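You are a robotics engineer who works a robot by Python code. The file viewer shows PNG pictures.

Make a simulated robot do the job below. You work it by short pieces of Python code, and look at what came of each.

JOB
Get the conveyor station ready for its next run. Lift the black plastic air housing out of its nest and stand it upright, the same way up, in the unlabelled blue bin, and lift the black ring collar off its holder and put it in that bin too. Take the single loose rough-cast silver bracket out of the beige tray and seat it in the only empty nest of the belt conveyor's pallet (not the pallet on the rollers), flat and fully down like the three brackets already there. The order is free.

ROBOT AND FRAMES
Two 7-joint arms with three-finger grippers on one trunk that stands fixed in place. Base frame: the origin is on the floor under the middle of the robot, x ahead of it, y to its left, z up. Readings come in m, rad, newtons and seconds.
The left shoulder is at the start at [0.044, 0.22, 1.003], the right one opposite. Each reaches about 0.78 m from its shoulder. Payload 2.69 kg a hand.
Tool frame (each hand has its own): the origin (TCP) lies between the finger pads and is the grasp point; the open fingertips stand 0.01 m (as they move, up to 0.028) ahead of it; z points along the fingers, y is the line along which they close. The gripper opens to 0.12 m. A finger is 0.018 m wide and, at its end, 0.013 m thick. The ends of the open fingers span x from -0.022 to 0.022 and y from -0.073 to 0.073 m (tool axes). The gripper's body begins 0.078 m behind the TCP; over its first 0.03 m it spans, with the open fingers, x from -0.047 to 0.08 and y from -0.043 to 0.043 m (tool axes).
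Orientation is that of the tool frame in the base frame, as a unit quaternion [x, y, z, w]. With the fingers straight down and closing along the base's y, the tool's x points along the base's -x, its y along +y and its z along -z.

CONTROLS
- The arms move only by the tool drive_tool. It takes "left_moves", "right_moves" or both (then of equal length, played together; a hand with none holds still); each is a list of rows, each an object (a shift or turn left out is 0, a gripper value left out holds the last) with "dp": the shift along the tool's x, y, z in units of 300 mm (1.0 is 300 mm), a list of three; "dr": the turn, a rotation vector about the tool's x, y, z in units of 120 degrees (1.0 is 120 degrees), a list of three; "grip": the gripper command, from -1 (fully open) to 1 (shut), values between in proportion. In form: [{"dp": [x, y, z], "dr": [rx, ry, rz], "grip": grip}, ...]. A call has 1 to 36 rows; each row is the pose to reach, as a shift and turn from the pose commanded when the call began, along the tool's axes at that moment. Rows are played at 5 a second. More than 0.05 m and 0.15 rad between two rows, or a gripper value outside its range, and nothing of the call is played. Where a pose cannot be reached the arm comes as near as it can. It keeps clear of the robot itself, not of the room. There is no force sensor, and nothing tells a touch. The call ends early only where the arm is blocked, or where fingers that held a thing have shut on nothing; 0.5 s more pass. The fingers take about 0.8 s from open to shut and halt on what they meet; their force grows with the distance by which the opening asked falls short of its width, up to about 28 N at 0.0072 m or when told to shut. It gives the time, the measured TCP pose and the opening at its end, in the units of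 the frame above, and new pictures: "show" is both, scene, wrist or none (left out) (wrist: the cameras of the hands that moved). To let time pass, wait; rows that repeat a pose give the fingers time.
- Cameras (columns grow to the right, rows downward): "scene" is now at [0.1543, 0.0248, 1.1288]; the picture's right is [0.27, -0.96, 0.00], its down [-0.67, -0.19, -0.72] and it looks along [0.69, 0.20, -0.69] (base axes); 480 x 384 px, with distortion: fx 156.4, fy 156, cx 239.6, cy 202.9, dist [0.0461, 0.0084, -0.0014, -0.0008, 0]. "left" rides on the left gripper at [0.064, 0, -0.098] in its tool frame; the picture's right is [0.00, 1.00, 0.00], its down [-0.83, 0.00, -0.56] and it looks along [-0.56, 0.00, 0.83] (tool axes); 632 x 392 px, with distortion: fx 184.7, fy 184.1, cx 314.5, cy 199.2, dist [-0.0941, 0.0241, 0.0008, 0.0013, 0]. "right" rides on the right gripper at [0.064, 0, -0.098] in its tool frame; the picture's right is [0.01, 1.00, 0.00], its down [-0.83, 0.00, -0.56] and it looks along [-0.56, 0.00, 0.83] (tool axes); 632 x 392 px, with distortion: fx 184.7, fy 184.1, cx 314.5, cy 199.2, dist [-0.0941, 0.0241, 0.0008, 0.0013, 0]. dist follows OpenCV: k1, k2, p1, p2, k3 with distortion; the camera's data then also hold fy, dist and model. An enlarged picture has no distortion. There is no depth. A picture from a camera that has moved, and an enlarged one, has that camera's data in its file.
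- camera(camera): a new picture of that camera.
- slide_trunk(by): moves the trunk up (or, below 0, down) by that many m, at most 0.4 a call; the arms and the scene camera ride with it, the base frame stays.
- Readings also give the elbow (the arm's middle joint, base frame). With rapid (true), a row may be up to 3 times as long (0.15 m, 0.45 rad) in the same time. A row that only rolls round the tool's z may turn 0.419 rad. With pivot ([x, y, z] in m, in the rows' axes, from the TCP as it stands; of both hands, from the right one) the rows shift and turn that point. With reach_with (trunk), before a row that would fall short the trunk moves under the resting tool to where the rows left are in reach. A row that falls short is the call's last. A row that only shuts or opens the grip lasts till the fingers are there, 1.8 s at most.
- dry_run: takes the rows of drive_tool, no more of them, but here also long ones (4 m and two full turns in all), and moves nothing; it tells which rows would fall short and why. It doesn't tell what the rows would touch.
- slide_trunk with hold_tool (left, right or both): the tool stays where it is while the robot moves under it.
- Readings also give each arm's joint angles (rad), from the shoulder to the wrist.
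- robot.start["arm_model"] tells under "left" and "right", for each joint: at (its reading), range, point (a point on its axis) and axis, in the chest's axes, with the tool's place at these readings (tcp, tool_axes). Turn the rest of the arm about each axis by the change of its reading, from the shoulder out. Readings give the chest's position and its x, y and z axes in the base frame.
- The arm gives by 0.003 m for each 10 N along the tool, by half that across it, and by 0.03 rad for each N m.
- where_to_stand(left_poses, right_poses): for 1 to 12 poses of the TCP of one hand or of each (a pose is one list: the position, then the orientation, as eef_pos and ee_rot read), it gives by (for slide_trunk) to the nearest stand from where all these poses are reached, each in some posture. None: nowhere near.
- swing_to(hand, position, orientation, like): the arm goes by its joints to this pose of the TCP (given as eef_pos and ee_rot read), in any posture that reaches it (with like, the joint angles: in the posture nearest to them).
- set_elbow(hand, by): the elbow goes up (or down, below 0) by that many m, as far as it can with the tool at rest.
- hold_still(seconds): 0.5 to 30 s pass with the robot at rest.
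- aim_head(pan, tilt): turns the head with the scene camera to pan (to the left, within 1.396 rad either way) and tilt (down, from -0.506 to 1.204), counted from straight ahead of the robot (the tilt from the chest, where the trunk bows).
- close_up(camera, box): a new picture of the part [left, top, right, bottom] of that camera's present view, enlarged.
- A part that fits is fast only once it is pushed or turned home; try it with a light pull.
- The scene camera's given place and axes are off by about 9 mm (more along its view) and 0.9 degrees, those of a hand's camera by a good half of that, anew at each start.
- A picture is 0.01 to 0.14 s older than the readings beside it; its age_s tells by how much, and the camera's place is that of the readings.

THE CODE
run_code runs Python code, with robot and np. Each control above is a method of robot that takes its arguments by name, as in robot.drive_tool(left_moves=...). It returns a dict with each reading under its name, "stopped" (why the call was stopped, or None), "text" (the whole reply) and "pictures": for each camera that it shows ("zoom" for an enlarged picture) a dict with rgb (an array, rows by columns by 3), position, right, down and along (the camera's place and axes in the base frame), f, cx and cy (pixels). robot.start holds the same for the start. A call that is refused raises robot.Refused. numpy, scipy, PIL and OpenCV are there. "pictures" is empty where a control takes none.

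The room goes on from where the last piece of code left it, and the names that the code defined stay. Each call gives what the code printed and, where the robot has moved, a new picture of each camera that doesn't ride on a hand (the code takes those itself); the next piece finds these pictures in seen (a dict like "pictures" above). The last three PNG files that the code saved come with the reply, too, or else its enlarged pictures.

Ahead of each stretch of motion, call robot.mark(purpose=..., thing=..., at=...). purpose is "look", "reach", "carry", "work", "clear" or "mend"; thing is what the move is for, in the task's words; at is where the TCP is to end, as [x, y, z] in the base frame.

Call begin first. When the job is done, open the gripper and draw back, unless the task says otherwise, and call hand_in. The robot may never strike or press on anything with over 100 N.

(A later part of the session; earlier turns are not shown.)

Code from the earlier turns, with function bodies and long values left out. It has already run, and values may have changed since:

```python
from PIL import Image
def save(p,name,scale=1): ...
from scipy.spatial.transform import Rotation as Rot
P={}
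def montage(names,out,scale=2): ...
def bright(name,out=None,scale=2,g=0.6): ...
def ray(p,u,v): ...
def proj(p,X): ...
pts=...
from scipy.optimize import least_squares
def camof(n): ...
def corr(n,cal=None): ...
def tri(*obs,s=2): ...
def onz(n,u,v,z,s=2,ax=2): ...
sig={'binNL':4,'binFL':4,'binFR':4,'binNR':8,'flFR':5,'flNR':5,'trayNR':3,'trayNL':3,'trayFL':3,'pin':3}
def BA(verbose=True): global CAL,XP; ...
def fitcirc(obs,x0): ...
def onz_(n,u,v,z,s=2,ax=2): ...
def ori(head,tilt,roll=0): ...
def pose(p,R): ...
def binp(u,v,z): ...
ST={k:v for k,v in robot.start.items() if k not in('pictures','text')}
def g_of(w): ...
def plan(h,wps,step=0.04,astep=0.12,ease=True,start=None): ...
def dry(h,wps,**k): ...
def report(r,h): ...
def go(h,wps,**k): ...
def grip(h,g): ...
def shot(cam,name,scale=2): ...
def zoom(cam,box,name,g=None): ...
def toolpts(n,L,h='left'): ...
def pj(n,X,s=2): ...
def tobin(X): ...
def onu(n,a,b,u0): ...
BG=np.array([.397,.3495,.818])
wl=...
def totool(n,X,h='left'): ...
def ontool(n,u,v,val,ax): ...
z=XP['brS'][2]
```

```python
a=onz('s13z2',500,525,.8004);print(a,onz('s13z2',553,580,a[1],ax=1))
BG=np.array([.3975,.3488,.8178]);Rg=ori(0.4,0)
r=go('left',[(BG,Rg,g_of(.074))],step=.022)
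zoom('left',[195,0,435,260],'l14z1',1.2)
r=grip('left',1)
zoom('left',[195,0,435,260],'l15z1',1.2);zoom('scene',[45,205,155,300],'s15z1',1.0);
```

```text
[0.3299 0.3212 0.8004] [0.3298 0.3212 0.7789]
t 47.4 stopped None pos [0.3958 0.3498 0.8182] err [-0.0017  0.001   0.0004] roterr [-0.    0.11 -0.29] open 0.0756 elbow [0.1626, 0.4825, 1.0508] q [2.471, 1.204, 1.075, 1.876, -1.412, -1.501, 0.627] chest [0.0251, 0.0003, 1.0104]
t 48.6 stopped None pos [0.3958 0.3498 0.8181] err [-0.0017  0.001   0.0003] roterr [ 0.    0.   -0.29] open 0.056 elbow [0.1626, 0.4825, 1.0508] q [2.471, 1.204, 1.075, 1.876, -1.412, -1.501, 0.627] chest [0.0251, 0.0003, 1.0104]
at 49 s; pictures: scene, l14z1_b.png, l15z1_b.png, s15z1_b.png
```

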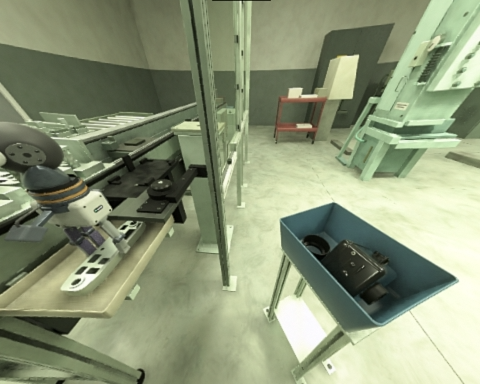

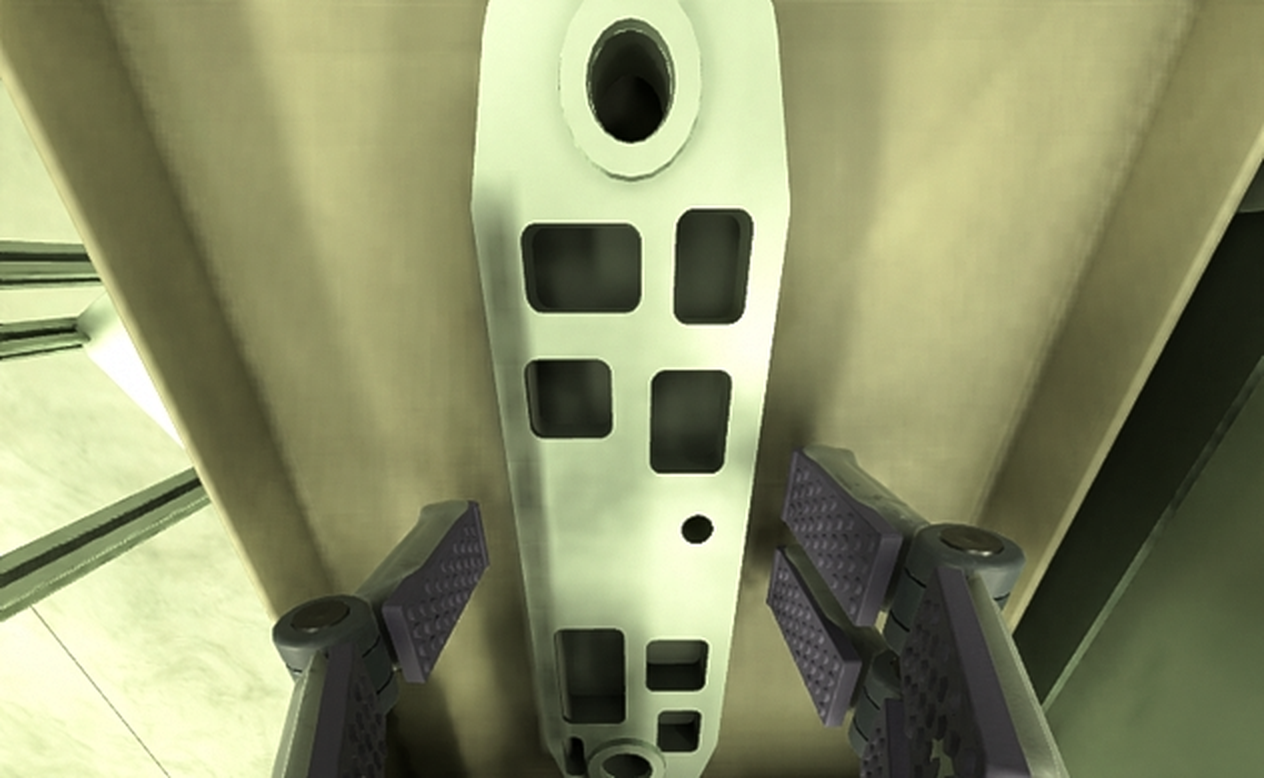

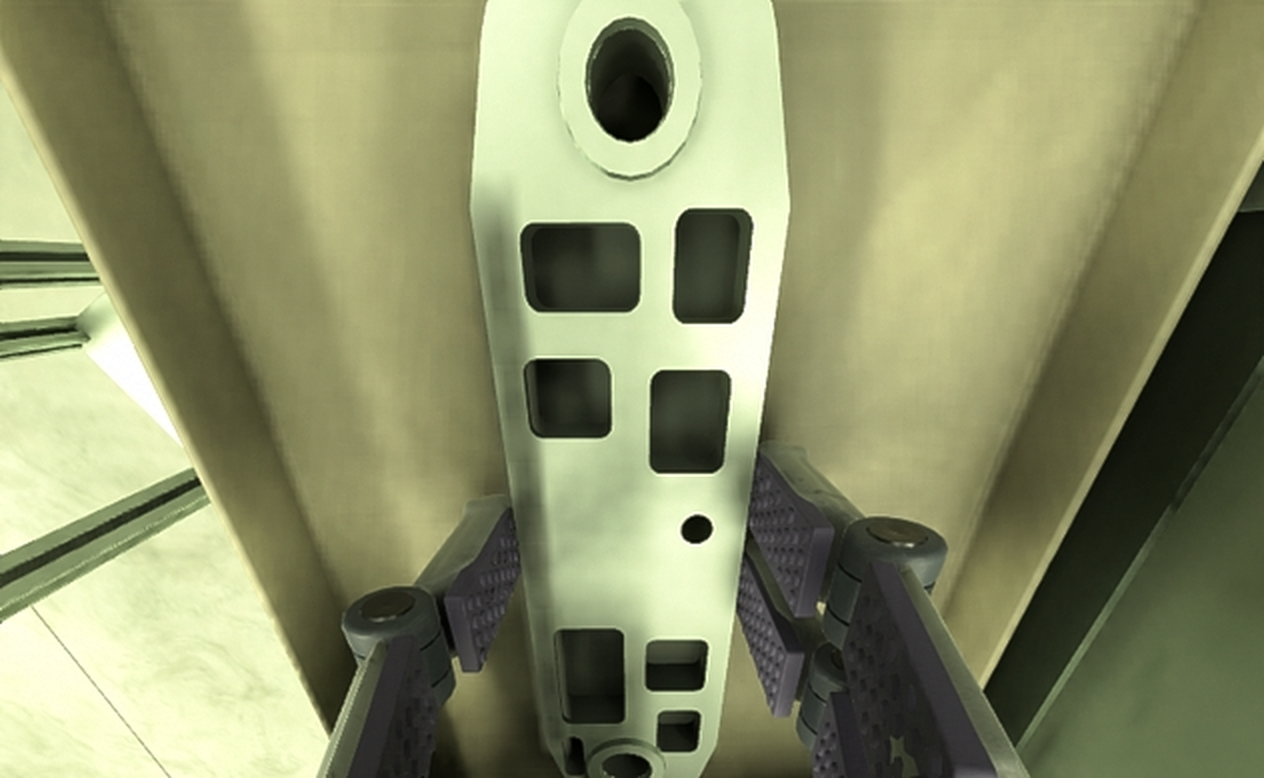

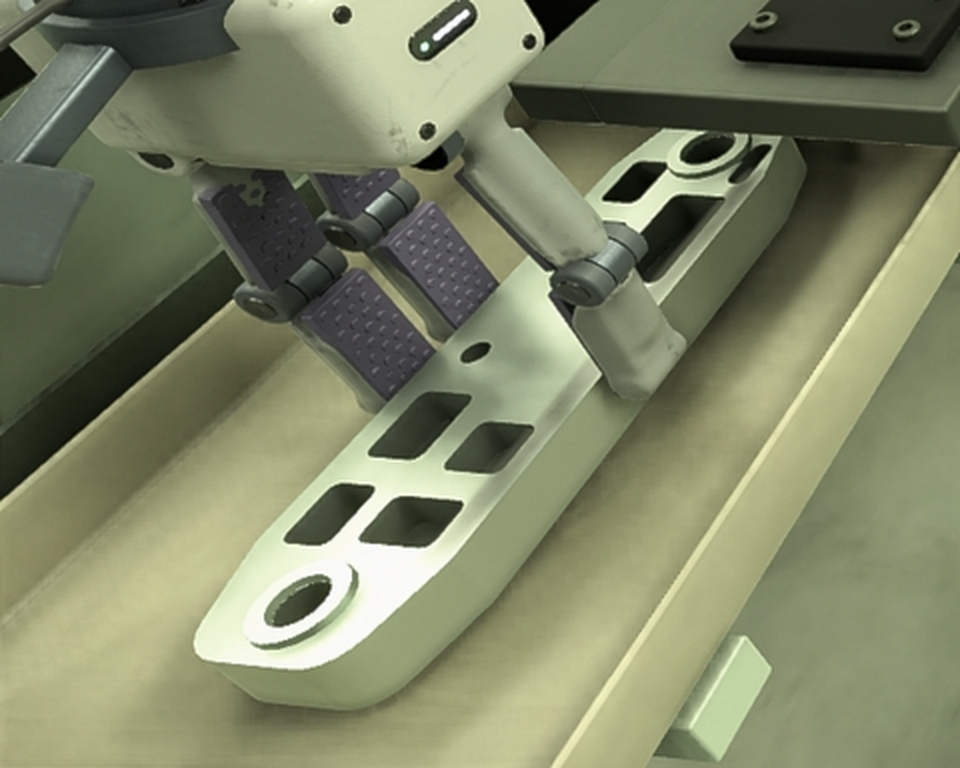

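```python
zoom('left',[255,0,375,90],'l15a');zoom('left',[275,215,355,275],'l15b')
NEST=np.array([.275,.638,.956])
robot.mark(purpose='carry',thing='loose rough-cast silver bracket',at=NEST.tolist())
w1=[(BG+[-.004,0,.022],Rg),(BG+[-.02,.003,.036],Rg),(BG+[-.075,.012,.038],Rg)]
w2=[([.318,.368,.93],ori(1,0)),([.318,.39,1.01],ori(5,0)),([.315,.46,1.035],ori(12,0))]
w3=[([.31,.54,1.035],ori(50,0)),([.30,.61,1.03],ori(85,0)),([.277,.638,1.005],ori(90,0)),(NEST,ori(90,0))]
dry('left',w1+w2+w3)
r=go('left',w1,step=.018)
zoom('left',[195,0,435,260],'l16z1',1.2);zoom('scene',[0,170,160,320],'s16z1',1.0);
```

```text
24 rows
left hand would fall short: row 7, 8, 9, 10, 11, 12, 13, 14, 15, 16, 17, 18, 19, 20, 21, 22, 23, 24 (row 7: joint 1, 6 at its end (1 is at the shoulder); short by 0.01 m and 0.0 rad; another posture of the arm reaches the last pose; with reach_with the robot looks for a place from which the rows are in reach)
t 50.6 stopped None pos [0.3212 0.3621 0.8554] err [-0.0013  0.0013 -0.0004] roterr [ 0.    0.   -0.29] open 0.056 elbow [0.0972, 0.5031, 1.0346] q [2.66, 1.452, 1.105, 2.135, -1.388, -1.717, 0.682] chest [0.0251, 0.0005, 1.0104]
at 51 s; pictures: scene, l16z1_b.png, s16z1_b.png
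```

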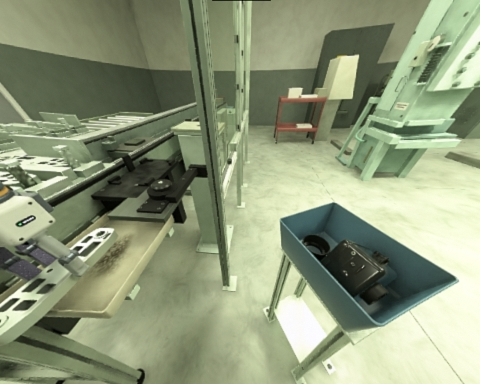

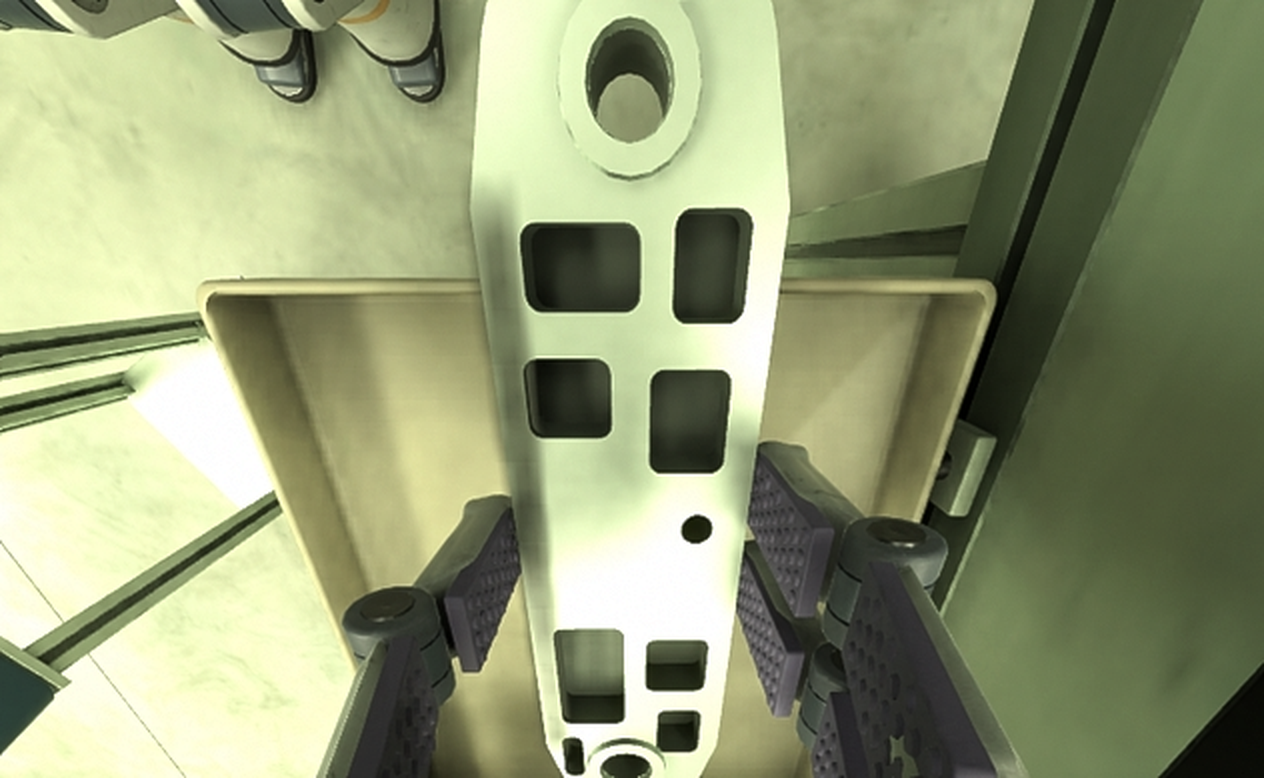

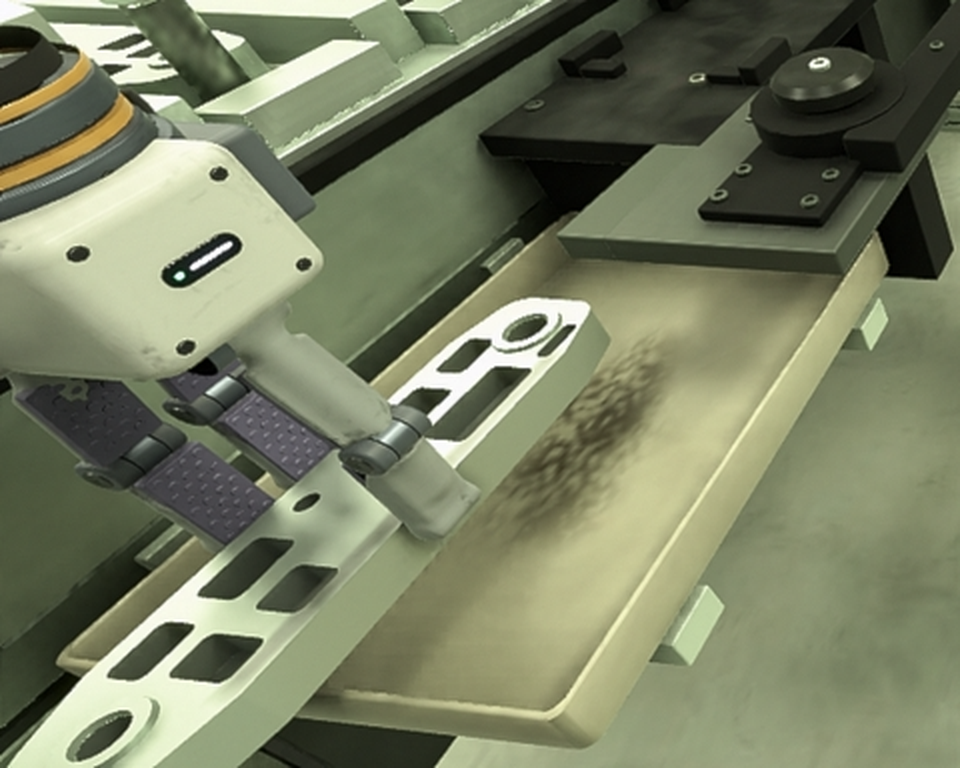

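```python
AM=robot.start['arm_model']['left'];LIM=np.array(AM['range'])
def fk(q,ch=None):
    cp=np.array((ch or ST)['chest position']);ca=np.array((ch or ST)['chest axes']).T
    R=np.eye(3);t=np.zeros(3);J=[]
    for i in range(7):
        p=np.array(AM['point'][i]);a=np.array(AM['axis'][i]);a=a/np.linalg.norm(a)
        J.append(cp+ca@(R@p+t))
        Ri=Rot.from_rotvec(a*(q[i]-AM['at'][i])).as_matrix()
        t=R@(p-Ri@p)+t;R=R@Ri
    return cp+ca@(R@np.array(AM['tcp'])+t),Rot.from_matrix(ca@R@np.array(AM['tool_axes']).T),np.array(J)
q=np.array(ST['left_joint angles']);a=fk(q);print(a[0],a[1].as_quat(),a[2][3])
def ik(p,R,q0,w=1e-3,ch=None):
    def f(q):
        a=fk(q,ch);return np.r_[a[0]-p,.2*(a[1]*R.inv()).as_rotvec(),w*(q-q0)]
    s=least_squares(f,np.clip(q0,LIM[:,0]+.021,LIM[:,1]-.021),bounds=(LIM[:,0]+.02,LIM[:,1]-.02),max_nfev=40)
    return s.x,np.linalg.norm(s.fun[:6])
rng=np.random.default_rng(0)
for z in(.956,1.0):
    S=[]
    for i in range(30):
        x,e=ik(np.array([.275,.638,z]),ori(90,0),rng.uniform(LIM[:,0],LIM[:,1]))
        if e<5e-4:S.append(np.r_[x,fk(x)[2][3]])
    S=np.array(S);print(z);print(S[np.argsort(S[:,2])].round(2))
```

```text
[0.32199333 0.3625488  0.85495097] [-2.10056939e-03  9.99997020e-01  6.97254428e-04  1.02981945e-03] [0.09749038 0.50683558 1.03091484]
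0.956
[[ 2.8   0.46 -1.36  1.1  -2.51  1.46 -2.98  0.22  0.37  1.18]
 [ 2.95  0.5  -1.19  1.1  -2.76  1.39 -2.85  0.19  0.38  1.2 ]
 [ 2.95  0.5  -1.19  1.09  0.38 -1.39  0.29  0.19  0.38  1.2 ]
 [ 2.95  0.5  -1.19  1.09  0.38 -1.39  0.29  0.19  0.38  1.2 ]
 [ 2.95  0.5  -1.19  1.09  0.38 -1.39  0.29  0.19  0.38  1.2 ]
 [ 0.28  2.33  2.55  1.09 -0.57 -1.44  0.82  0.09  0.44  1.19]
 [ 0.28  2.33  2.55  1.1   2.57  1.44 -2.32  0.09  0.44  1.19]]
1.0
[[ 2.37  0.54 -2.06  0.94  1.43 -1.99 -0.03  0.26  0.39  1.11]
 [ 2.76  0.47 -1.52  0.95  0.76 -1.66  0.14  0.22  0.38  1.18]
 [ 2.8   0.47 -1.46  0.95  0.68 -1.63  0.17  0.21  0.38  1.18]
 [ 2.95  0.5  -1.26  0.95 -2.72  1.55 -2.85  0.19  0.38  1.2 ]
 [ 2.95  0.5  -1.26  0.95 -2.72  1.55 -2.85  0.19  0.38  1.2 ]
 [ 2.95  0.5  -1.26  0.95  0.42 -1.55  0.29  0.19  0.38  1.2 ]
 [ 2.95  0.5  -1.26  0.95  0.42 -1.55  0.29  0.19  0.38  1.2 ]
 [ 2.95  0.5  -1.26  0.94  0.42 -1.55  0.29  0.19  0.38  1.2 ]
 [ 2.95  0.5  -1.26  0.94  0.42 -1.55  0.29  0.19  0.38  1.2 ]
 [ 0.02  2.55  2.21  0.94 -0.02 -1.51  0.52  0.14  0.4   1.21]
 [ 0.03  2.55  2.21  0.94 -0.02 -1.51  0.52  0.14  0.4   1.21]
 [ 0.03  2.55  2.21  0.94 -0.02 -1.51  0.52  0.14  0.4   1.21]
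 [ 0.22  2.39  2.55  0.95  2.66  1.57 -2.39  0.1   0.43  1.2 ]]
at 51 s; pictures: none, as the robot has not moved
```

```python
def ik3(p,R,q3,q0):
    def f(x):
        q=np.r_[x[:2],q3,x[2:]];a=fk(q);return np.r_[a[0]-p,.2*(a[1]*R.inv()).as_rotvec()]
    s=least_squares(f,np.r_[q0[:2],q0[3:]],max_nfev=30);return np.r_[s.x[:2],q3,s.x[2:]],np.linalg.norm(s.fun)
def scan(p,R):
    q0=q.copy();o='';m1=0
    for q3 in np.arange(2,-2.01,-.25):
        q0,e=ik3(np.array(p),R,q3,q0);m1=max(m1,q0[0])
        bad=np.where((q0<LIM[:,0])|(q0>LIM[:,1]))[0]
        o+='x' if e>1e-3 else('.' if len(bad)==0 else str(bad[0]+1))
    return o,round(m1,2)
for p,h,t in [([.32,.36,.856],0,0),([.33,.37,.93],0,0),([.40,.37,.93],0,0),([.45,.36,.95],0,0),([.42,.40,.99],0,0),([.42,.46,1.03],20,0),([.46,.46,1.03],20,0),([.40,.55,1.03],50,0),([.34,.6,1.02],70,0),([.31,.46,1.03],12,0),([.275,.638,.956],90,0),([.275,.638,1.0],90,0)]:
    print(p,h,t,scan(p,ori(h,t)))
```

```text
[0.32, 0.36, 0.856] 0 0 ('.....111111122222', np.float64(3.46))
[0.33, 0.37, 0.93] 0 0 ('6....1111111.2222', np.float64(3.54))
[0.4, 0.37, 0.93] 0 0 ('6.....11111...226', np.float64(3.24))
[0.45, 0.36, 0.95] 0 0 ('6.....11111.....6', np.float64(3.08))
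[0.42, 0.4, 0.99] 0 0 ('666..1111111....6', np.float64(3.21))
[0.42, 0.46, 1.03] 20 0 ('6666.1111111....6', np.float64(3.14))
[0.46, 0.46, 1.03] 20 0 ('6666............6', np.float64(2.92))
[0.4, 0.55, 1.03] 50 0 ('6666...111......6', np.float64(3.01))
[0.34, 0.6, 1.02] 70 0 ('666661111111.....', np.float64(3.21))
[0.31, 0.46, 1.03] 12 0 ('66611111111111...', np.float64(3.67))
[0.275, 0.638, 0.956] 90 0 ('6666111111111....', np.float64(3.68))
[0.275, 0.638, 1.0] 90 0 ('6666111111111....', np.float64(3.53))
at 51 s; pictures: none, as the robot has not moved
```

```python
for mid in ([[.46,.47,1.035],[.41,.56,1.035]],[[.47,.46,1.035],[.42,.56,1.03]],[[.46,.50,1.03],[.39,.58,1.03]]):
    w2=[([.326,.365,.925],ori(1,0)),([.40,.39,1.0],ori(5,0)),(mid[0],ori(20,0)),(mid[1],ori(50,0))]
    w3=[([.31,.62,1.025],ori(85,0)),([.277,.638,1.005],ori(90,0)),(NEST,ori(90,0))]
    dry('left',w2+w3)
```

```text
21 rows
left hand would fall short: row 17, 18, 19, 20, 21 (row 17: joint 1, 6 at its end (1 is at the shoulder); short by 0.024 m and 0.105 rad; another posture of the arm reaches the last pose; with reach_with the robot looks for a place from which the rows are in reach)
21 rows
left hand would fall short: row 17, 18, 19, 20, 21 (row 17: joint 1, 6 at its end (1 is at the shoulder); short by 0.019 m and 0.07 rad; another posture of the arm reaches the last pose; with reach_with the robot looks for a place from which the rows are in reach)
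21 rows
left hand would fall short: row 10, 17, 18, 19, 20, 21 (row 10: joint 6 at its end (1 is at the shoulder); short by 0.015 m and 0.07 rad; another posture of the arm reaches the last pose; with reach_with the robot looks for a place from which the rows are in reach)
at 51 s; pictures: scene
```

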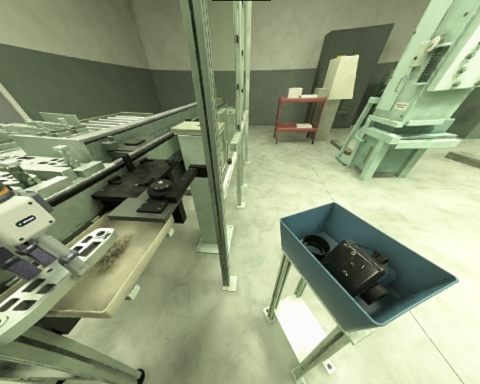

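```python
for n,u,v,y in [('r1z1',760,659,.53),('r1z1',680,652,.53),('r1z1',820,629,.76),('r1z1',1185,603,.53),('r1',940,386,.53),('r1',985,390,.76),('r1',985,390,.6),('r1',1110,413,.53),('r2',1007,435,.53),('r2',908,466,.53),('r2',1250,482,.53)]:
    print(n,u,v,onz(n,u,v,y,ax=1))
im=Image.fromarray(P['r1']['rgb'].astype(np.uint8)).crop((320,130,632,220)).resize((1560,450),Image.LANCZOS).rotate(180);im.save('a.png')
im=Image.fromarray(P['s0']['rgb'].astype(np.uint8)).crop((0,70,160,220)).resize((1120,1050),Image.LANCZOS);im.save('b.png')
```

```text
r1z1 760 659 [0.576  0.53   0.9812]
r1z1 680 652 [0.632  0.53   0.9773]
r1z1 820 629 [0.5899 0.76   0.9597]
r1z1 1185 603 [0.3675 0.53   0.951 ]
r1 940 386 [0.3681 0.53   0.9503]
r1 985 390 [0.2763 0.76   0.9481]
r1 985 390 [0.3173 0.6    0.9526]
r1 1110 413 [0.2616 0.53   0.9741]
r2 1007 435 [0.368  0.53   0.9504]
r2 908 466 [0.4323 0.53   0.9786]
r2 1250 482 [0.272 0.53  0.973]
at 51 s; pictures: a.png, b.png
```

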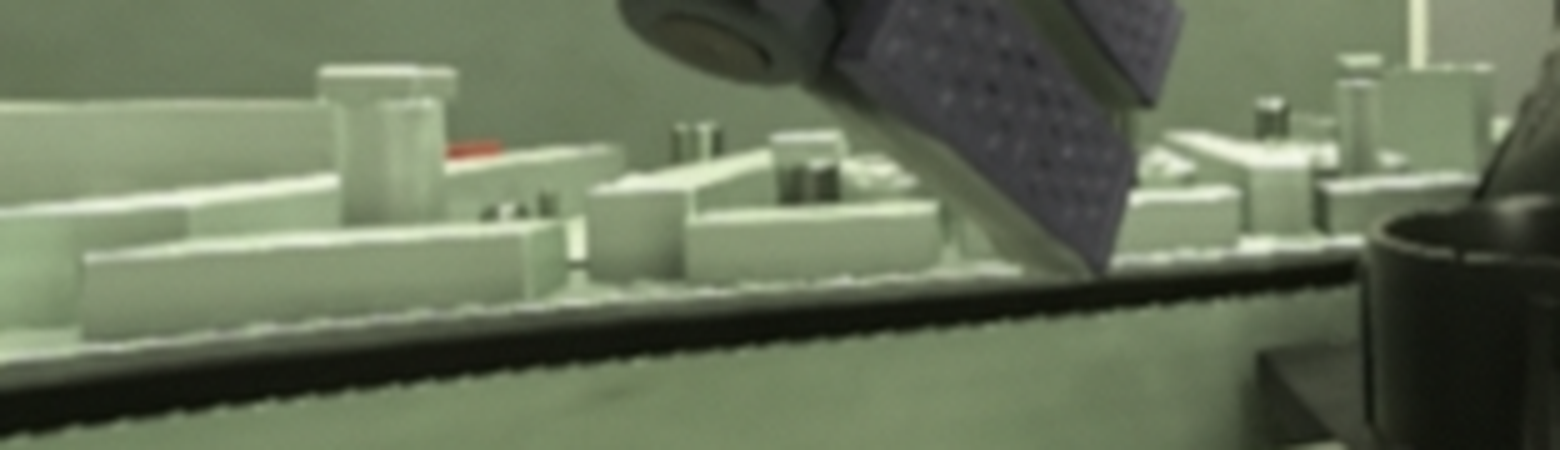

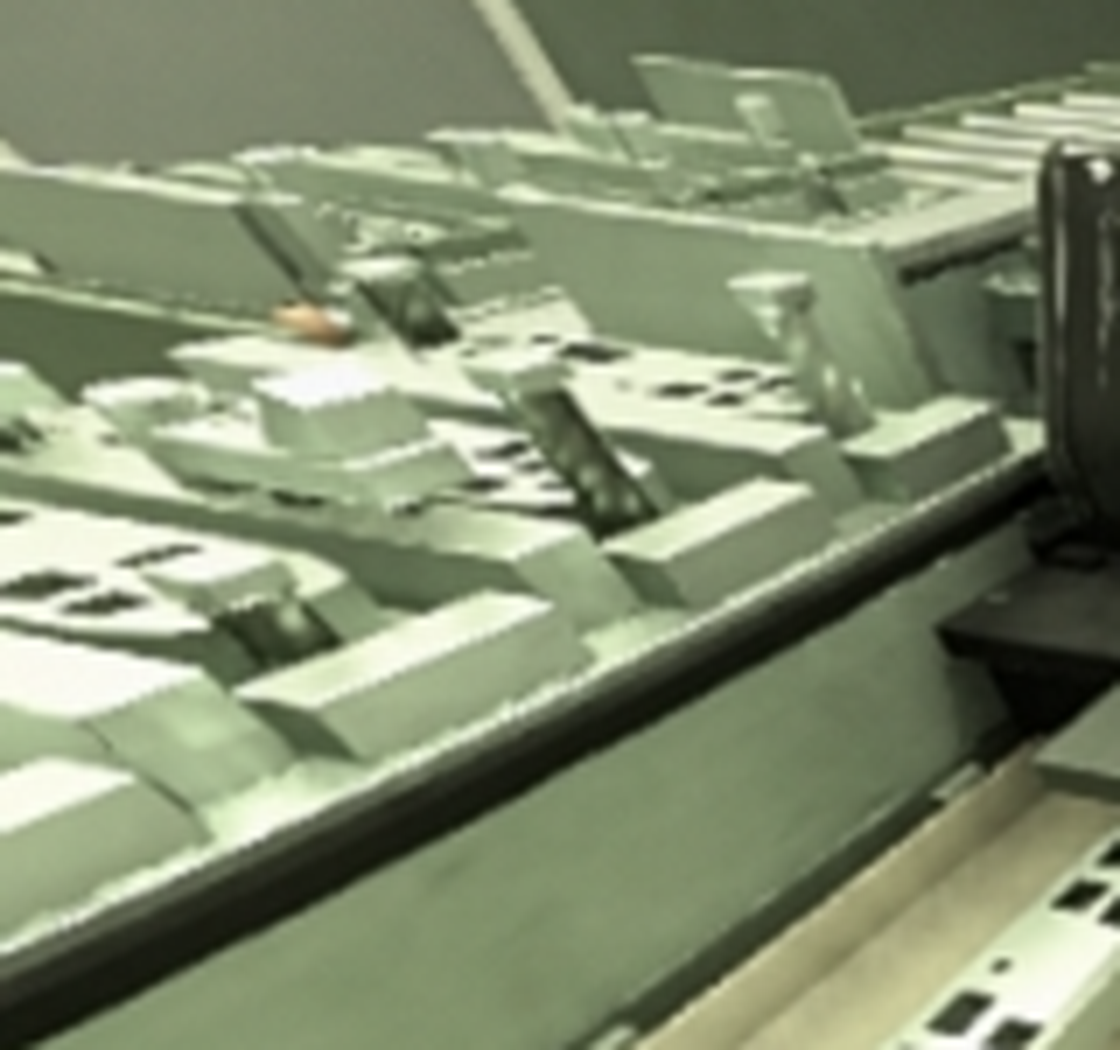

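```python
w2=[([.326,.365,.925],ori(1,0)),([.40,.39,1.0],ori(5,0)),([.46,.465,1.038],ori(20,0))]
rows=plan('left',w2,step=.035)[0];t=robot.dry_run(left_moves=rows)['text'];print(t)
if 'every row' in t:
    r=go('left',w2,step=.035)
    r=robot.set_elbow(hand='left',by=0.15);report(r,'left');print(r['text'])
    shot('left','l17')
    w3=[([.40,.55,1.035],ori(50,0)),([.31,.62,1.025],ori(85,0)),([.277,.638,1.005],ori(90,0)),(NEST,ori(90,0))]
    dry('left',w3)
```

```text
every row is in reach
t 53.2 stopped None pos [0.4591 0.4646 1.0379] err [-0.0009 -0.0004 -0.0001] roterr [-0.07 -0.25 -0.08] open 0.056 elbow [0.2234, 0.4074, 1.1396] q [2.669, 0.778, 1.157, 0.698, -1.332, -2.002, 0.216] chest [0.0263, -0.0001, 1.0096]
t 55.0 stopped None pos [0.4593 0.4639 1.0391] err [-0.0007 -0.0011  0.0011] roterr [-0.05 -0.36 -0.08] open 0.056 elbow [0.2238, 0.3521, 1.1931] q [2.896, 0.461, -0.094, 0.703, -0.305, -1.707, -0.061] chest [0.0263, -0.0002, 1.0099]
time_s: 55.0
left_eef_pos: [0.4593, 0.4639, 1.0391]
left_ee_rot: [-0.173, 0.985, -0.001, 0.003]
left_opening: 0.056
left_joint angles: [2.896, 0.461, -0.094, 0.703, -0.305, -1.707, -0.061]
left_elbow: [0.2238, 0.3521, 1.1931]
left hand out of reach, approached as far as the arm can: row 1
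right_eef_pos: [0.319, -0.4363, 1.0101]
right_ee_rot: [-0.236, 0.941, 0.059, 0.234]
right_opening: 0.1194
right_joint angles: [2.705, 1.656, 1.658, 1.861, -1.25, -1.888, -0.141]
right_elbow: [0.0434, -0.5153, 1.0072]
trunk travel left (down, up): [-0.371, 0.067]
chest position: [0.0263, -0.0002, 1.0099]
chest axes: [[0.922, 0.0, -0.3871], [0.0, 1.0, -0.0001], [0.3871, 0.0001, 0.922]]
head pan, tilt: [0.099, 0.648]
14 rows
every row is in reach
at 55 s; pictures: scene, l17.png
```

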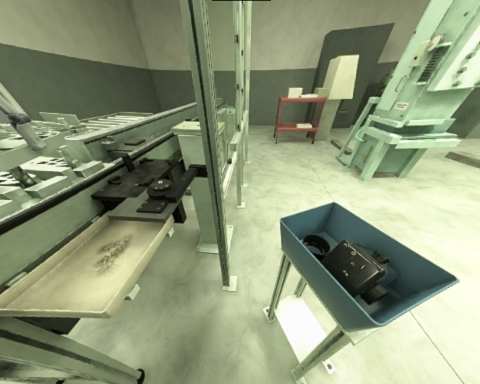

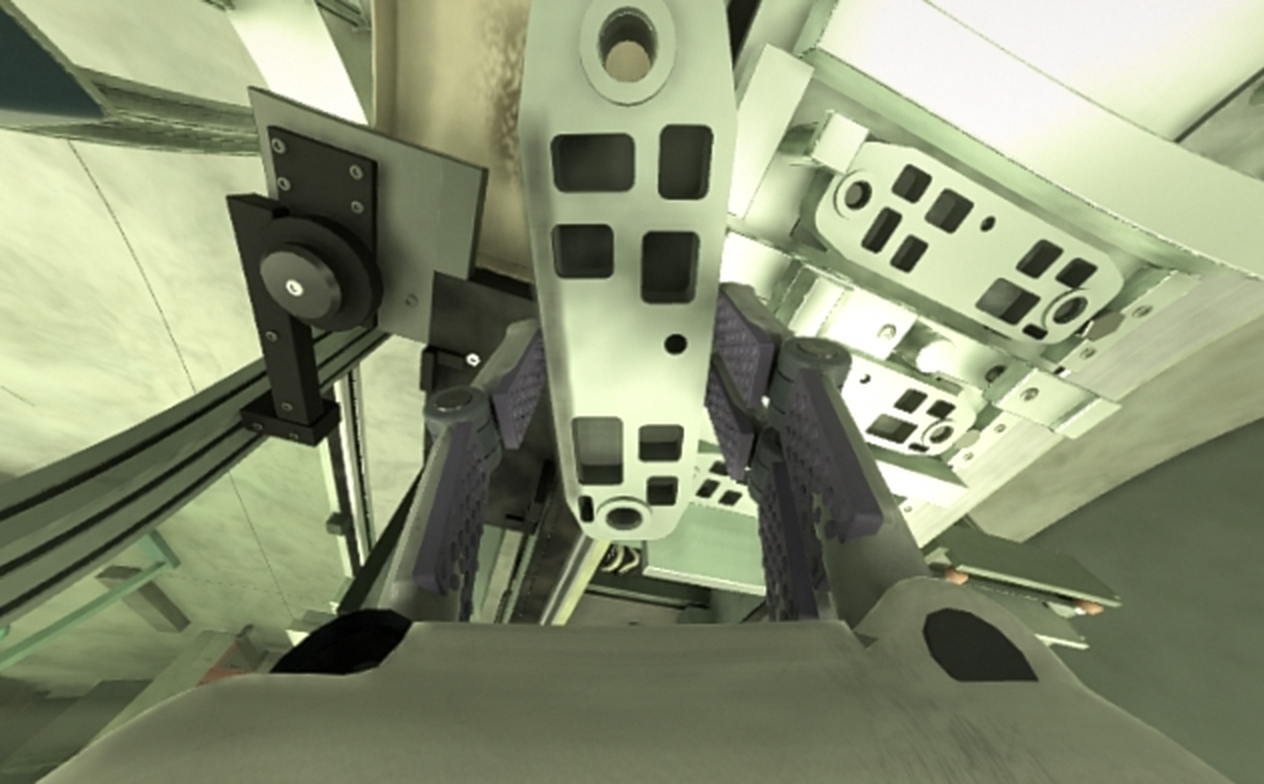

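```python
zoom('left',[385,45,590,195],'l17z1',1.3)
Rm=Rot.from_quat(ST['left_ee_rot']);pm=np.array(ST['left_eef_pos'])
PINS=np.array([[.275,.5574,.9266],[.2584,.6357,.9253],[.275,.7225,.9266]])
for p,h in [([.40,.55,1.035],50),([.385,.57,1.03],65),([.37,.58,1.03],75),([.36,.585,1.03],70),([.35,.59,1.03],60),([.34,.56,1.035],45),([.33,.54,1.035],35),([.38,.57,1.03],85)]:
    L=ori(h,0).inv().apply(PINS-p);print(p,h,pj('l17',pm+Rm.apply(L)).round().tolist())
```

```text
[0.4, 0.55, 1.035] 50 [[845.0, 116.0], [930.0, 233.0], [943.0, 360.0]]
[0.385, 0.57, 1.03] 65 [[828.0, 158.0], [879.0, 291.0], [865.0, 414.0]]
[0.37, 0.58, 1.03] 75 [[805.0, 184.0], [835.0, 322.0], [808.0, 439.0]]
[0.36, 0.585, 1.03] 70 [[776.0, 163.0], [826.0, 302.0], [810.0, 425.0]]
[0.35, 0.59, 1.03] 60 [[733.0, 135.0], [816.0, 268.0], [826.0, 397.0]]
[0.34, 0.56, 1.035] 45 [[716.0, 178.0], [827.0, 269.0], [869.0, 382.0]]
[0.33, 0.54, 1.035] 35 [[717.0, 206.0], [841.0, 270.0], [902.0, 370.0]]
[0.38, 0.57, 1.03] 85 [[827.0, 238.0], [829.0, 367.0], [784.0, 469.0]]
at 55 s; pictures: l17z1_b.png
```

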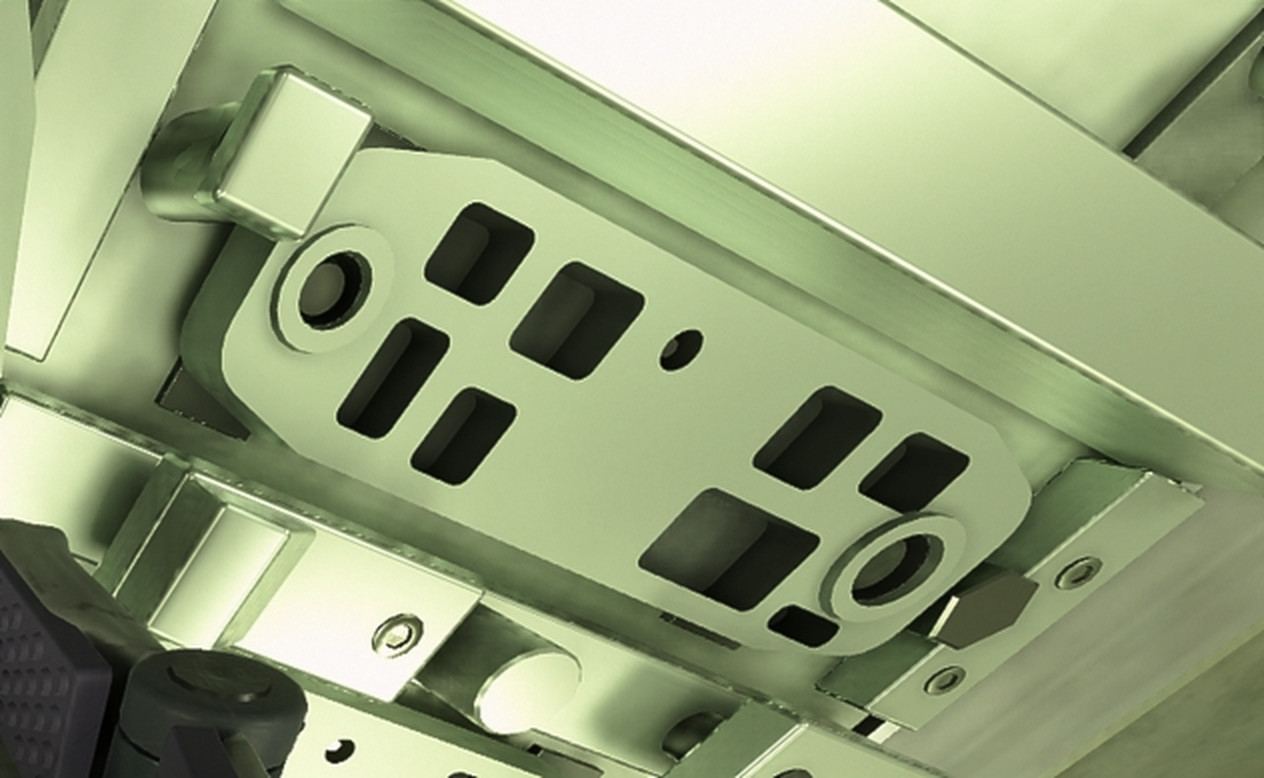

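```python
r=go('left',[([.395,.55,1.035],ori(50,0))],step=.035)
r=robot.aim_head(pan=.7,tilt=.5);report(r,'left')
shot('left','l18');zoom('left',[370,0,560,225],'l18z1',1.3)
print(pj('l18',PINS,1));P['s18']=r['pictures']['scene'];uv=pj('s18',PINS,1);print(uv)
c=uv[1].astype(int);zoom('scene',[max(0,int(c[0])-50),int(c[1])-45,int(c[0])+50,int(c[1])+35],'s18z1',1.3);
```

```text
t 56.7 stopped None pos [0.3945 0.551  1.0344] err [-0.0005  0.001  -0.0006] roterr [-0.06 -0.15 -0.2 ] open 0.056 elbow [0.2006, 0.3699, 1.2003] q [2.962, 0.49, -0.585, 0.73, -0.026, -1.67, 0.124] chest [0.0262, 0.0, 1.0098]
t 58.1 stopped None pos [0.3948 0.5506 1.0346] err [-0.0002  0.0006 -0.0004] roterr [-0.06 -0.15 -0.35] open 0.056 elbow [0.2006, 0.3699, 1.2003] q [2.962, 0.489, -0.583, 0.73, -0.028, -1.67, 0.124] chest [0.0262, -0.0001, 1.0097]
[[417.43423582  62.89158297]
 [460.71246684 119.53911798]
 [468.07224988 182.12590366]]
[[135.49148231 203.34651973]
 [118.56576971 197.88199289]
 [114.96913336 188.530567  ]]
at 58 s; pictures: scene, l18.png, l18z1_b.png, s18z1_b.png
```

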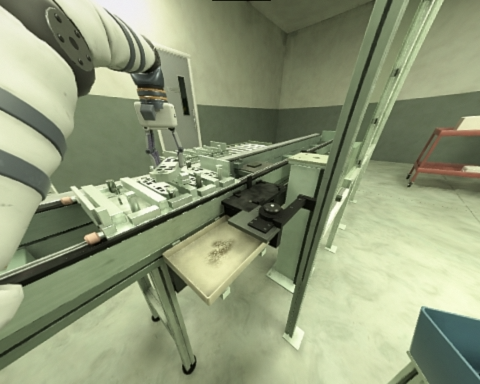

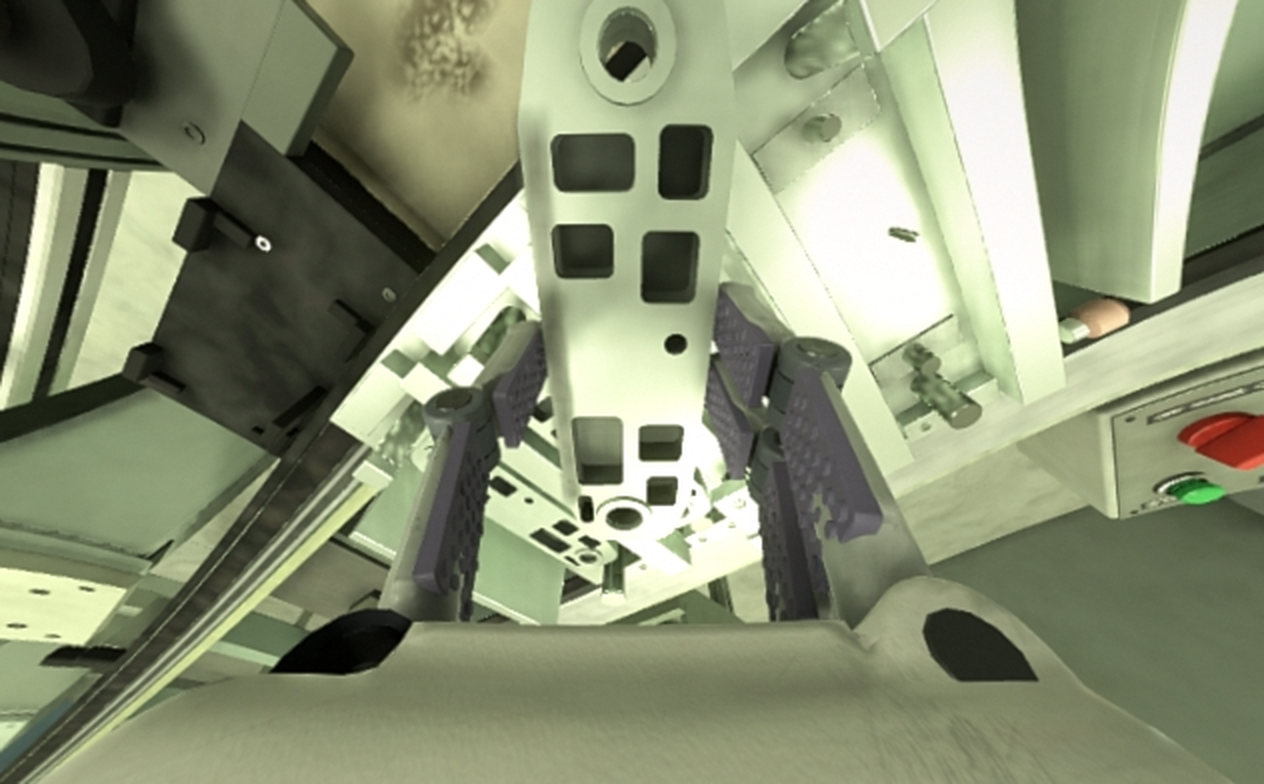

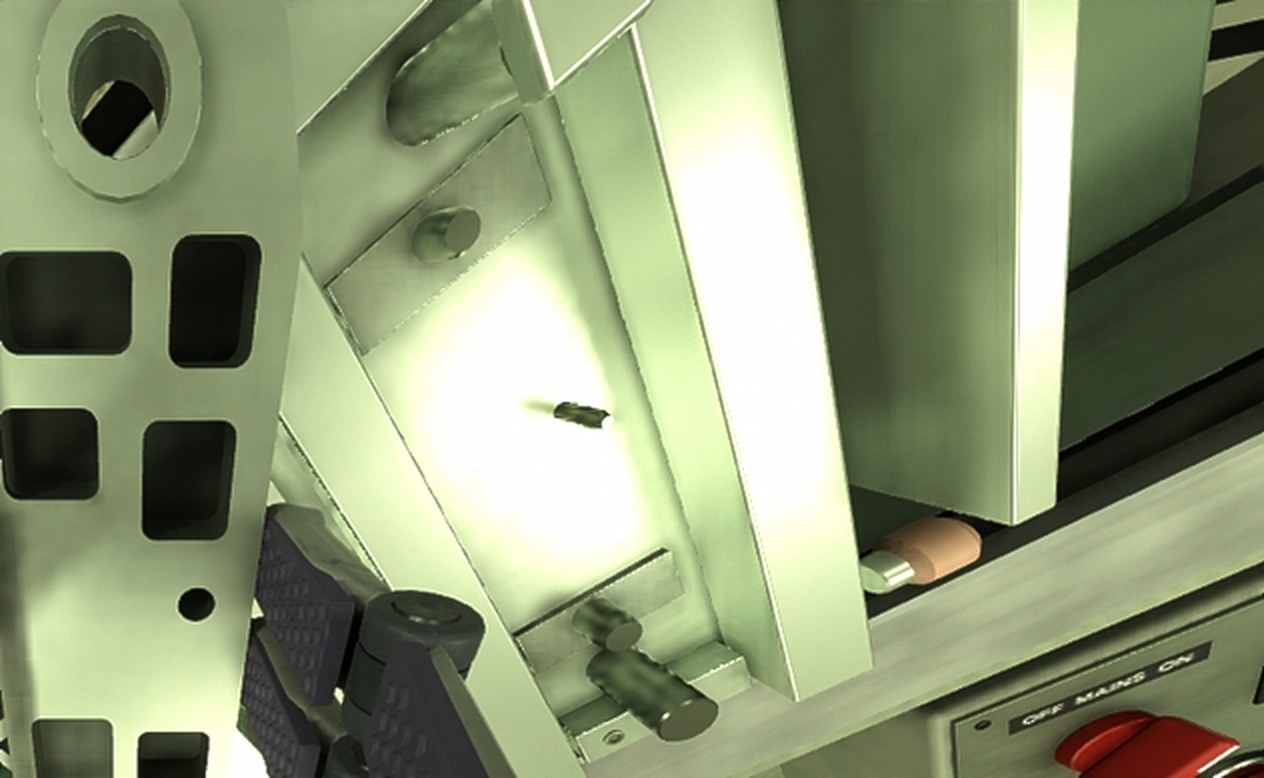

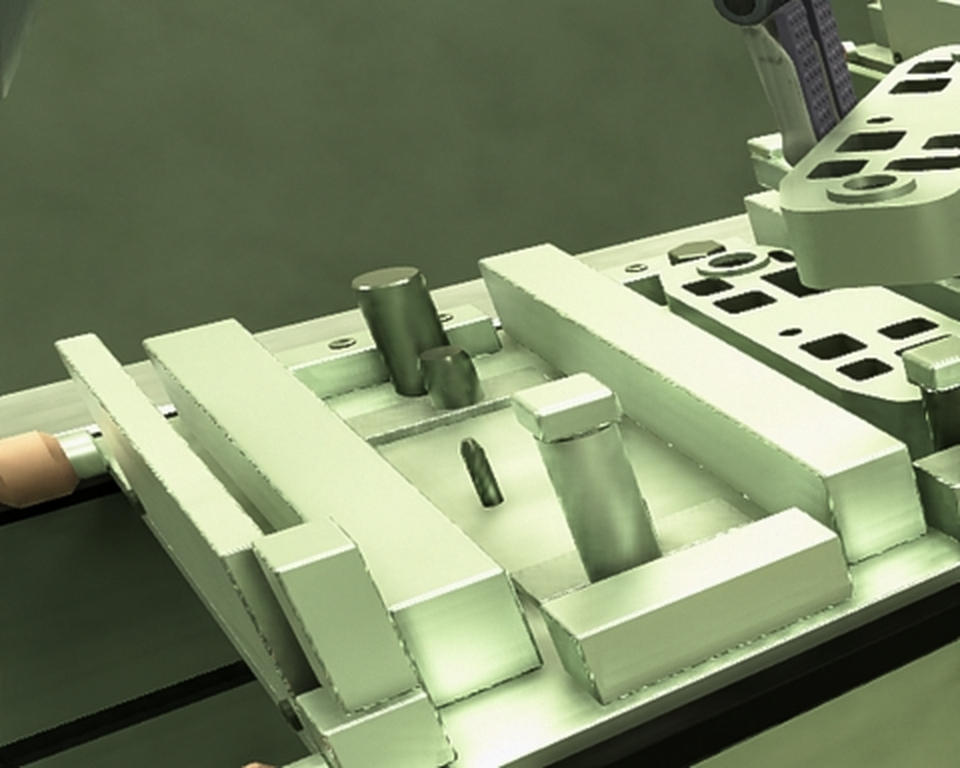

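```python
zoom('left',[370,0,475,100],'l18a',1.3);zoom('left',[410,100,520,220],'l18b',1.3);zoom('scene',[95,168,175,232],'s18a',1.3);
```

```text
at 58 s; pictures: l18a_b.png, l18b_b.png, s18a_b.png
```

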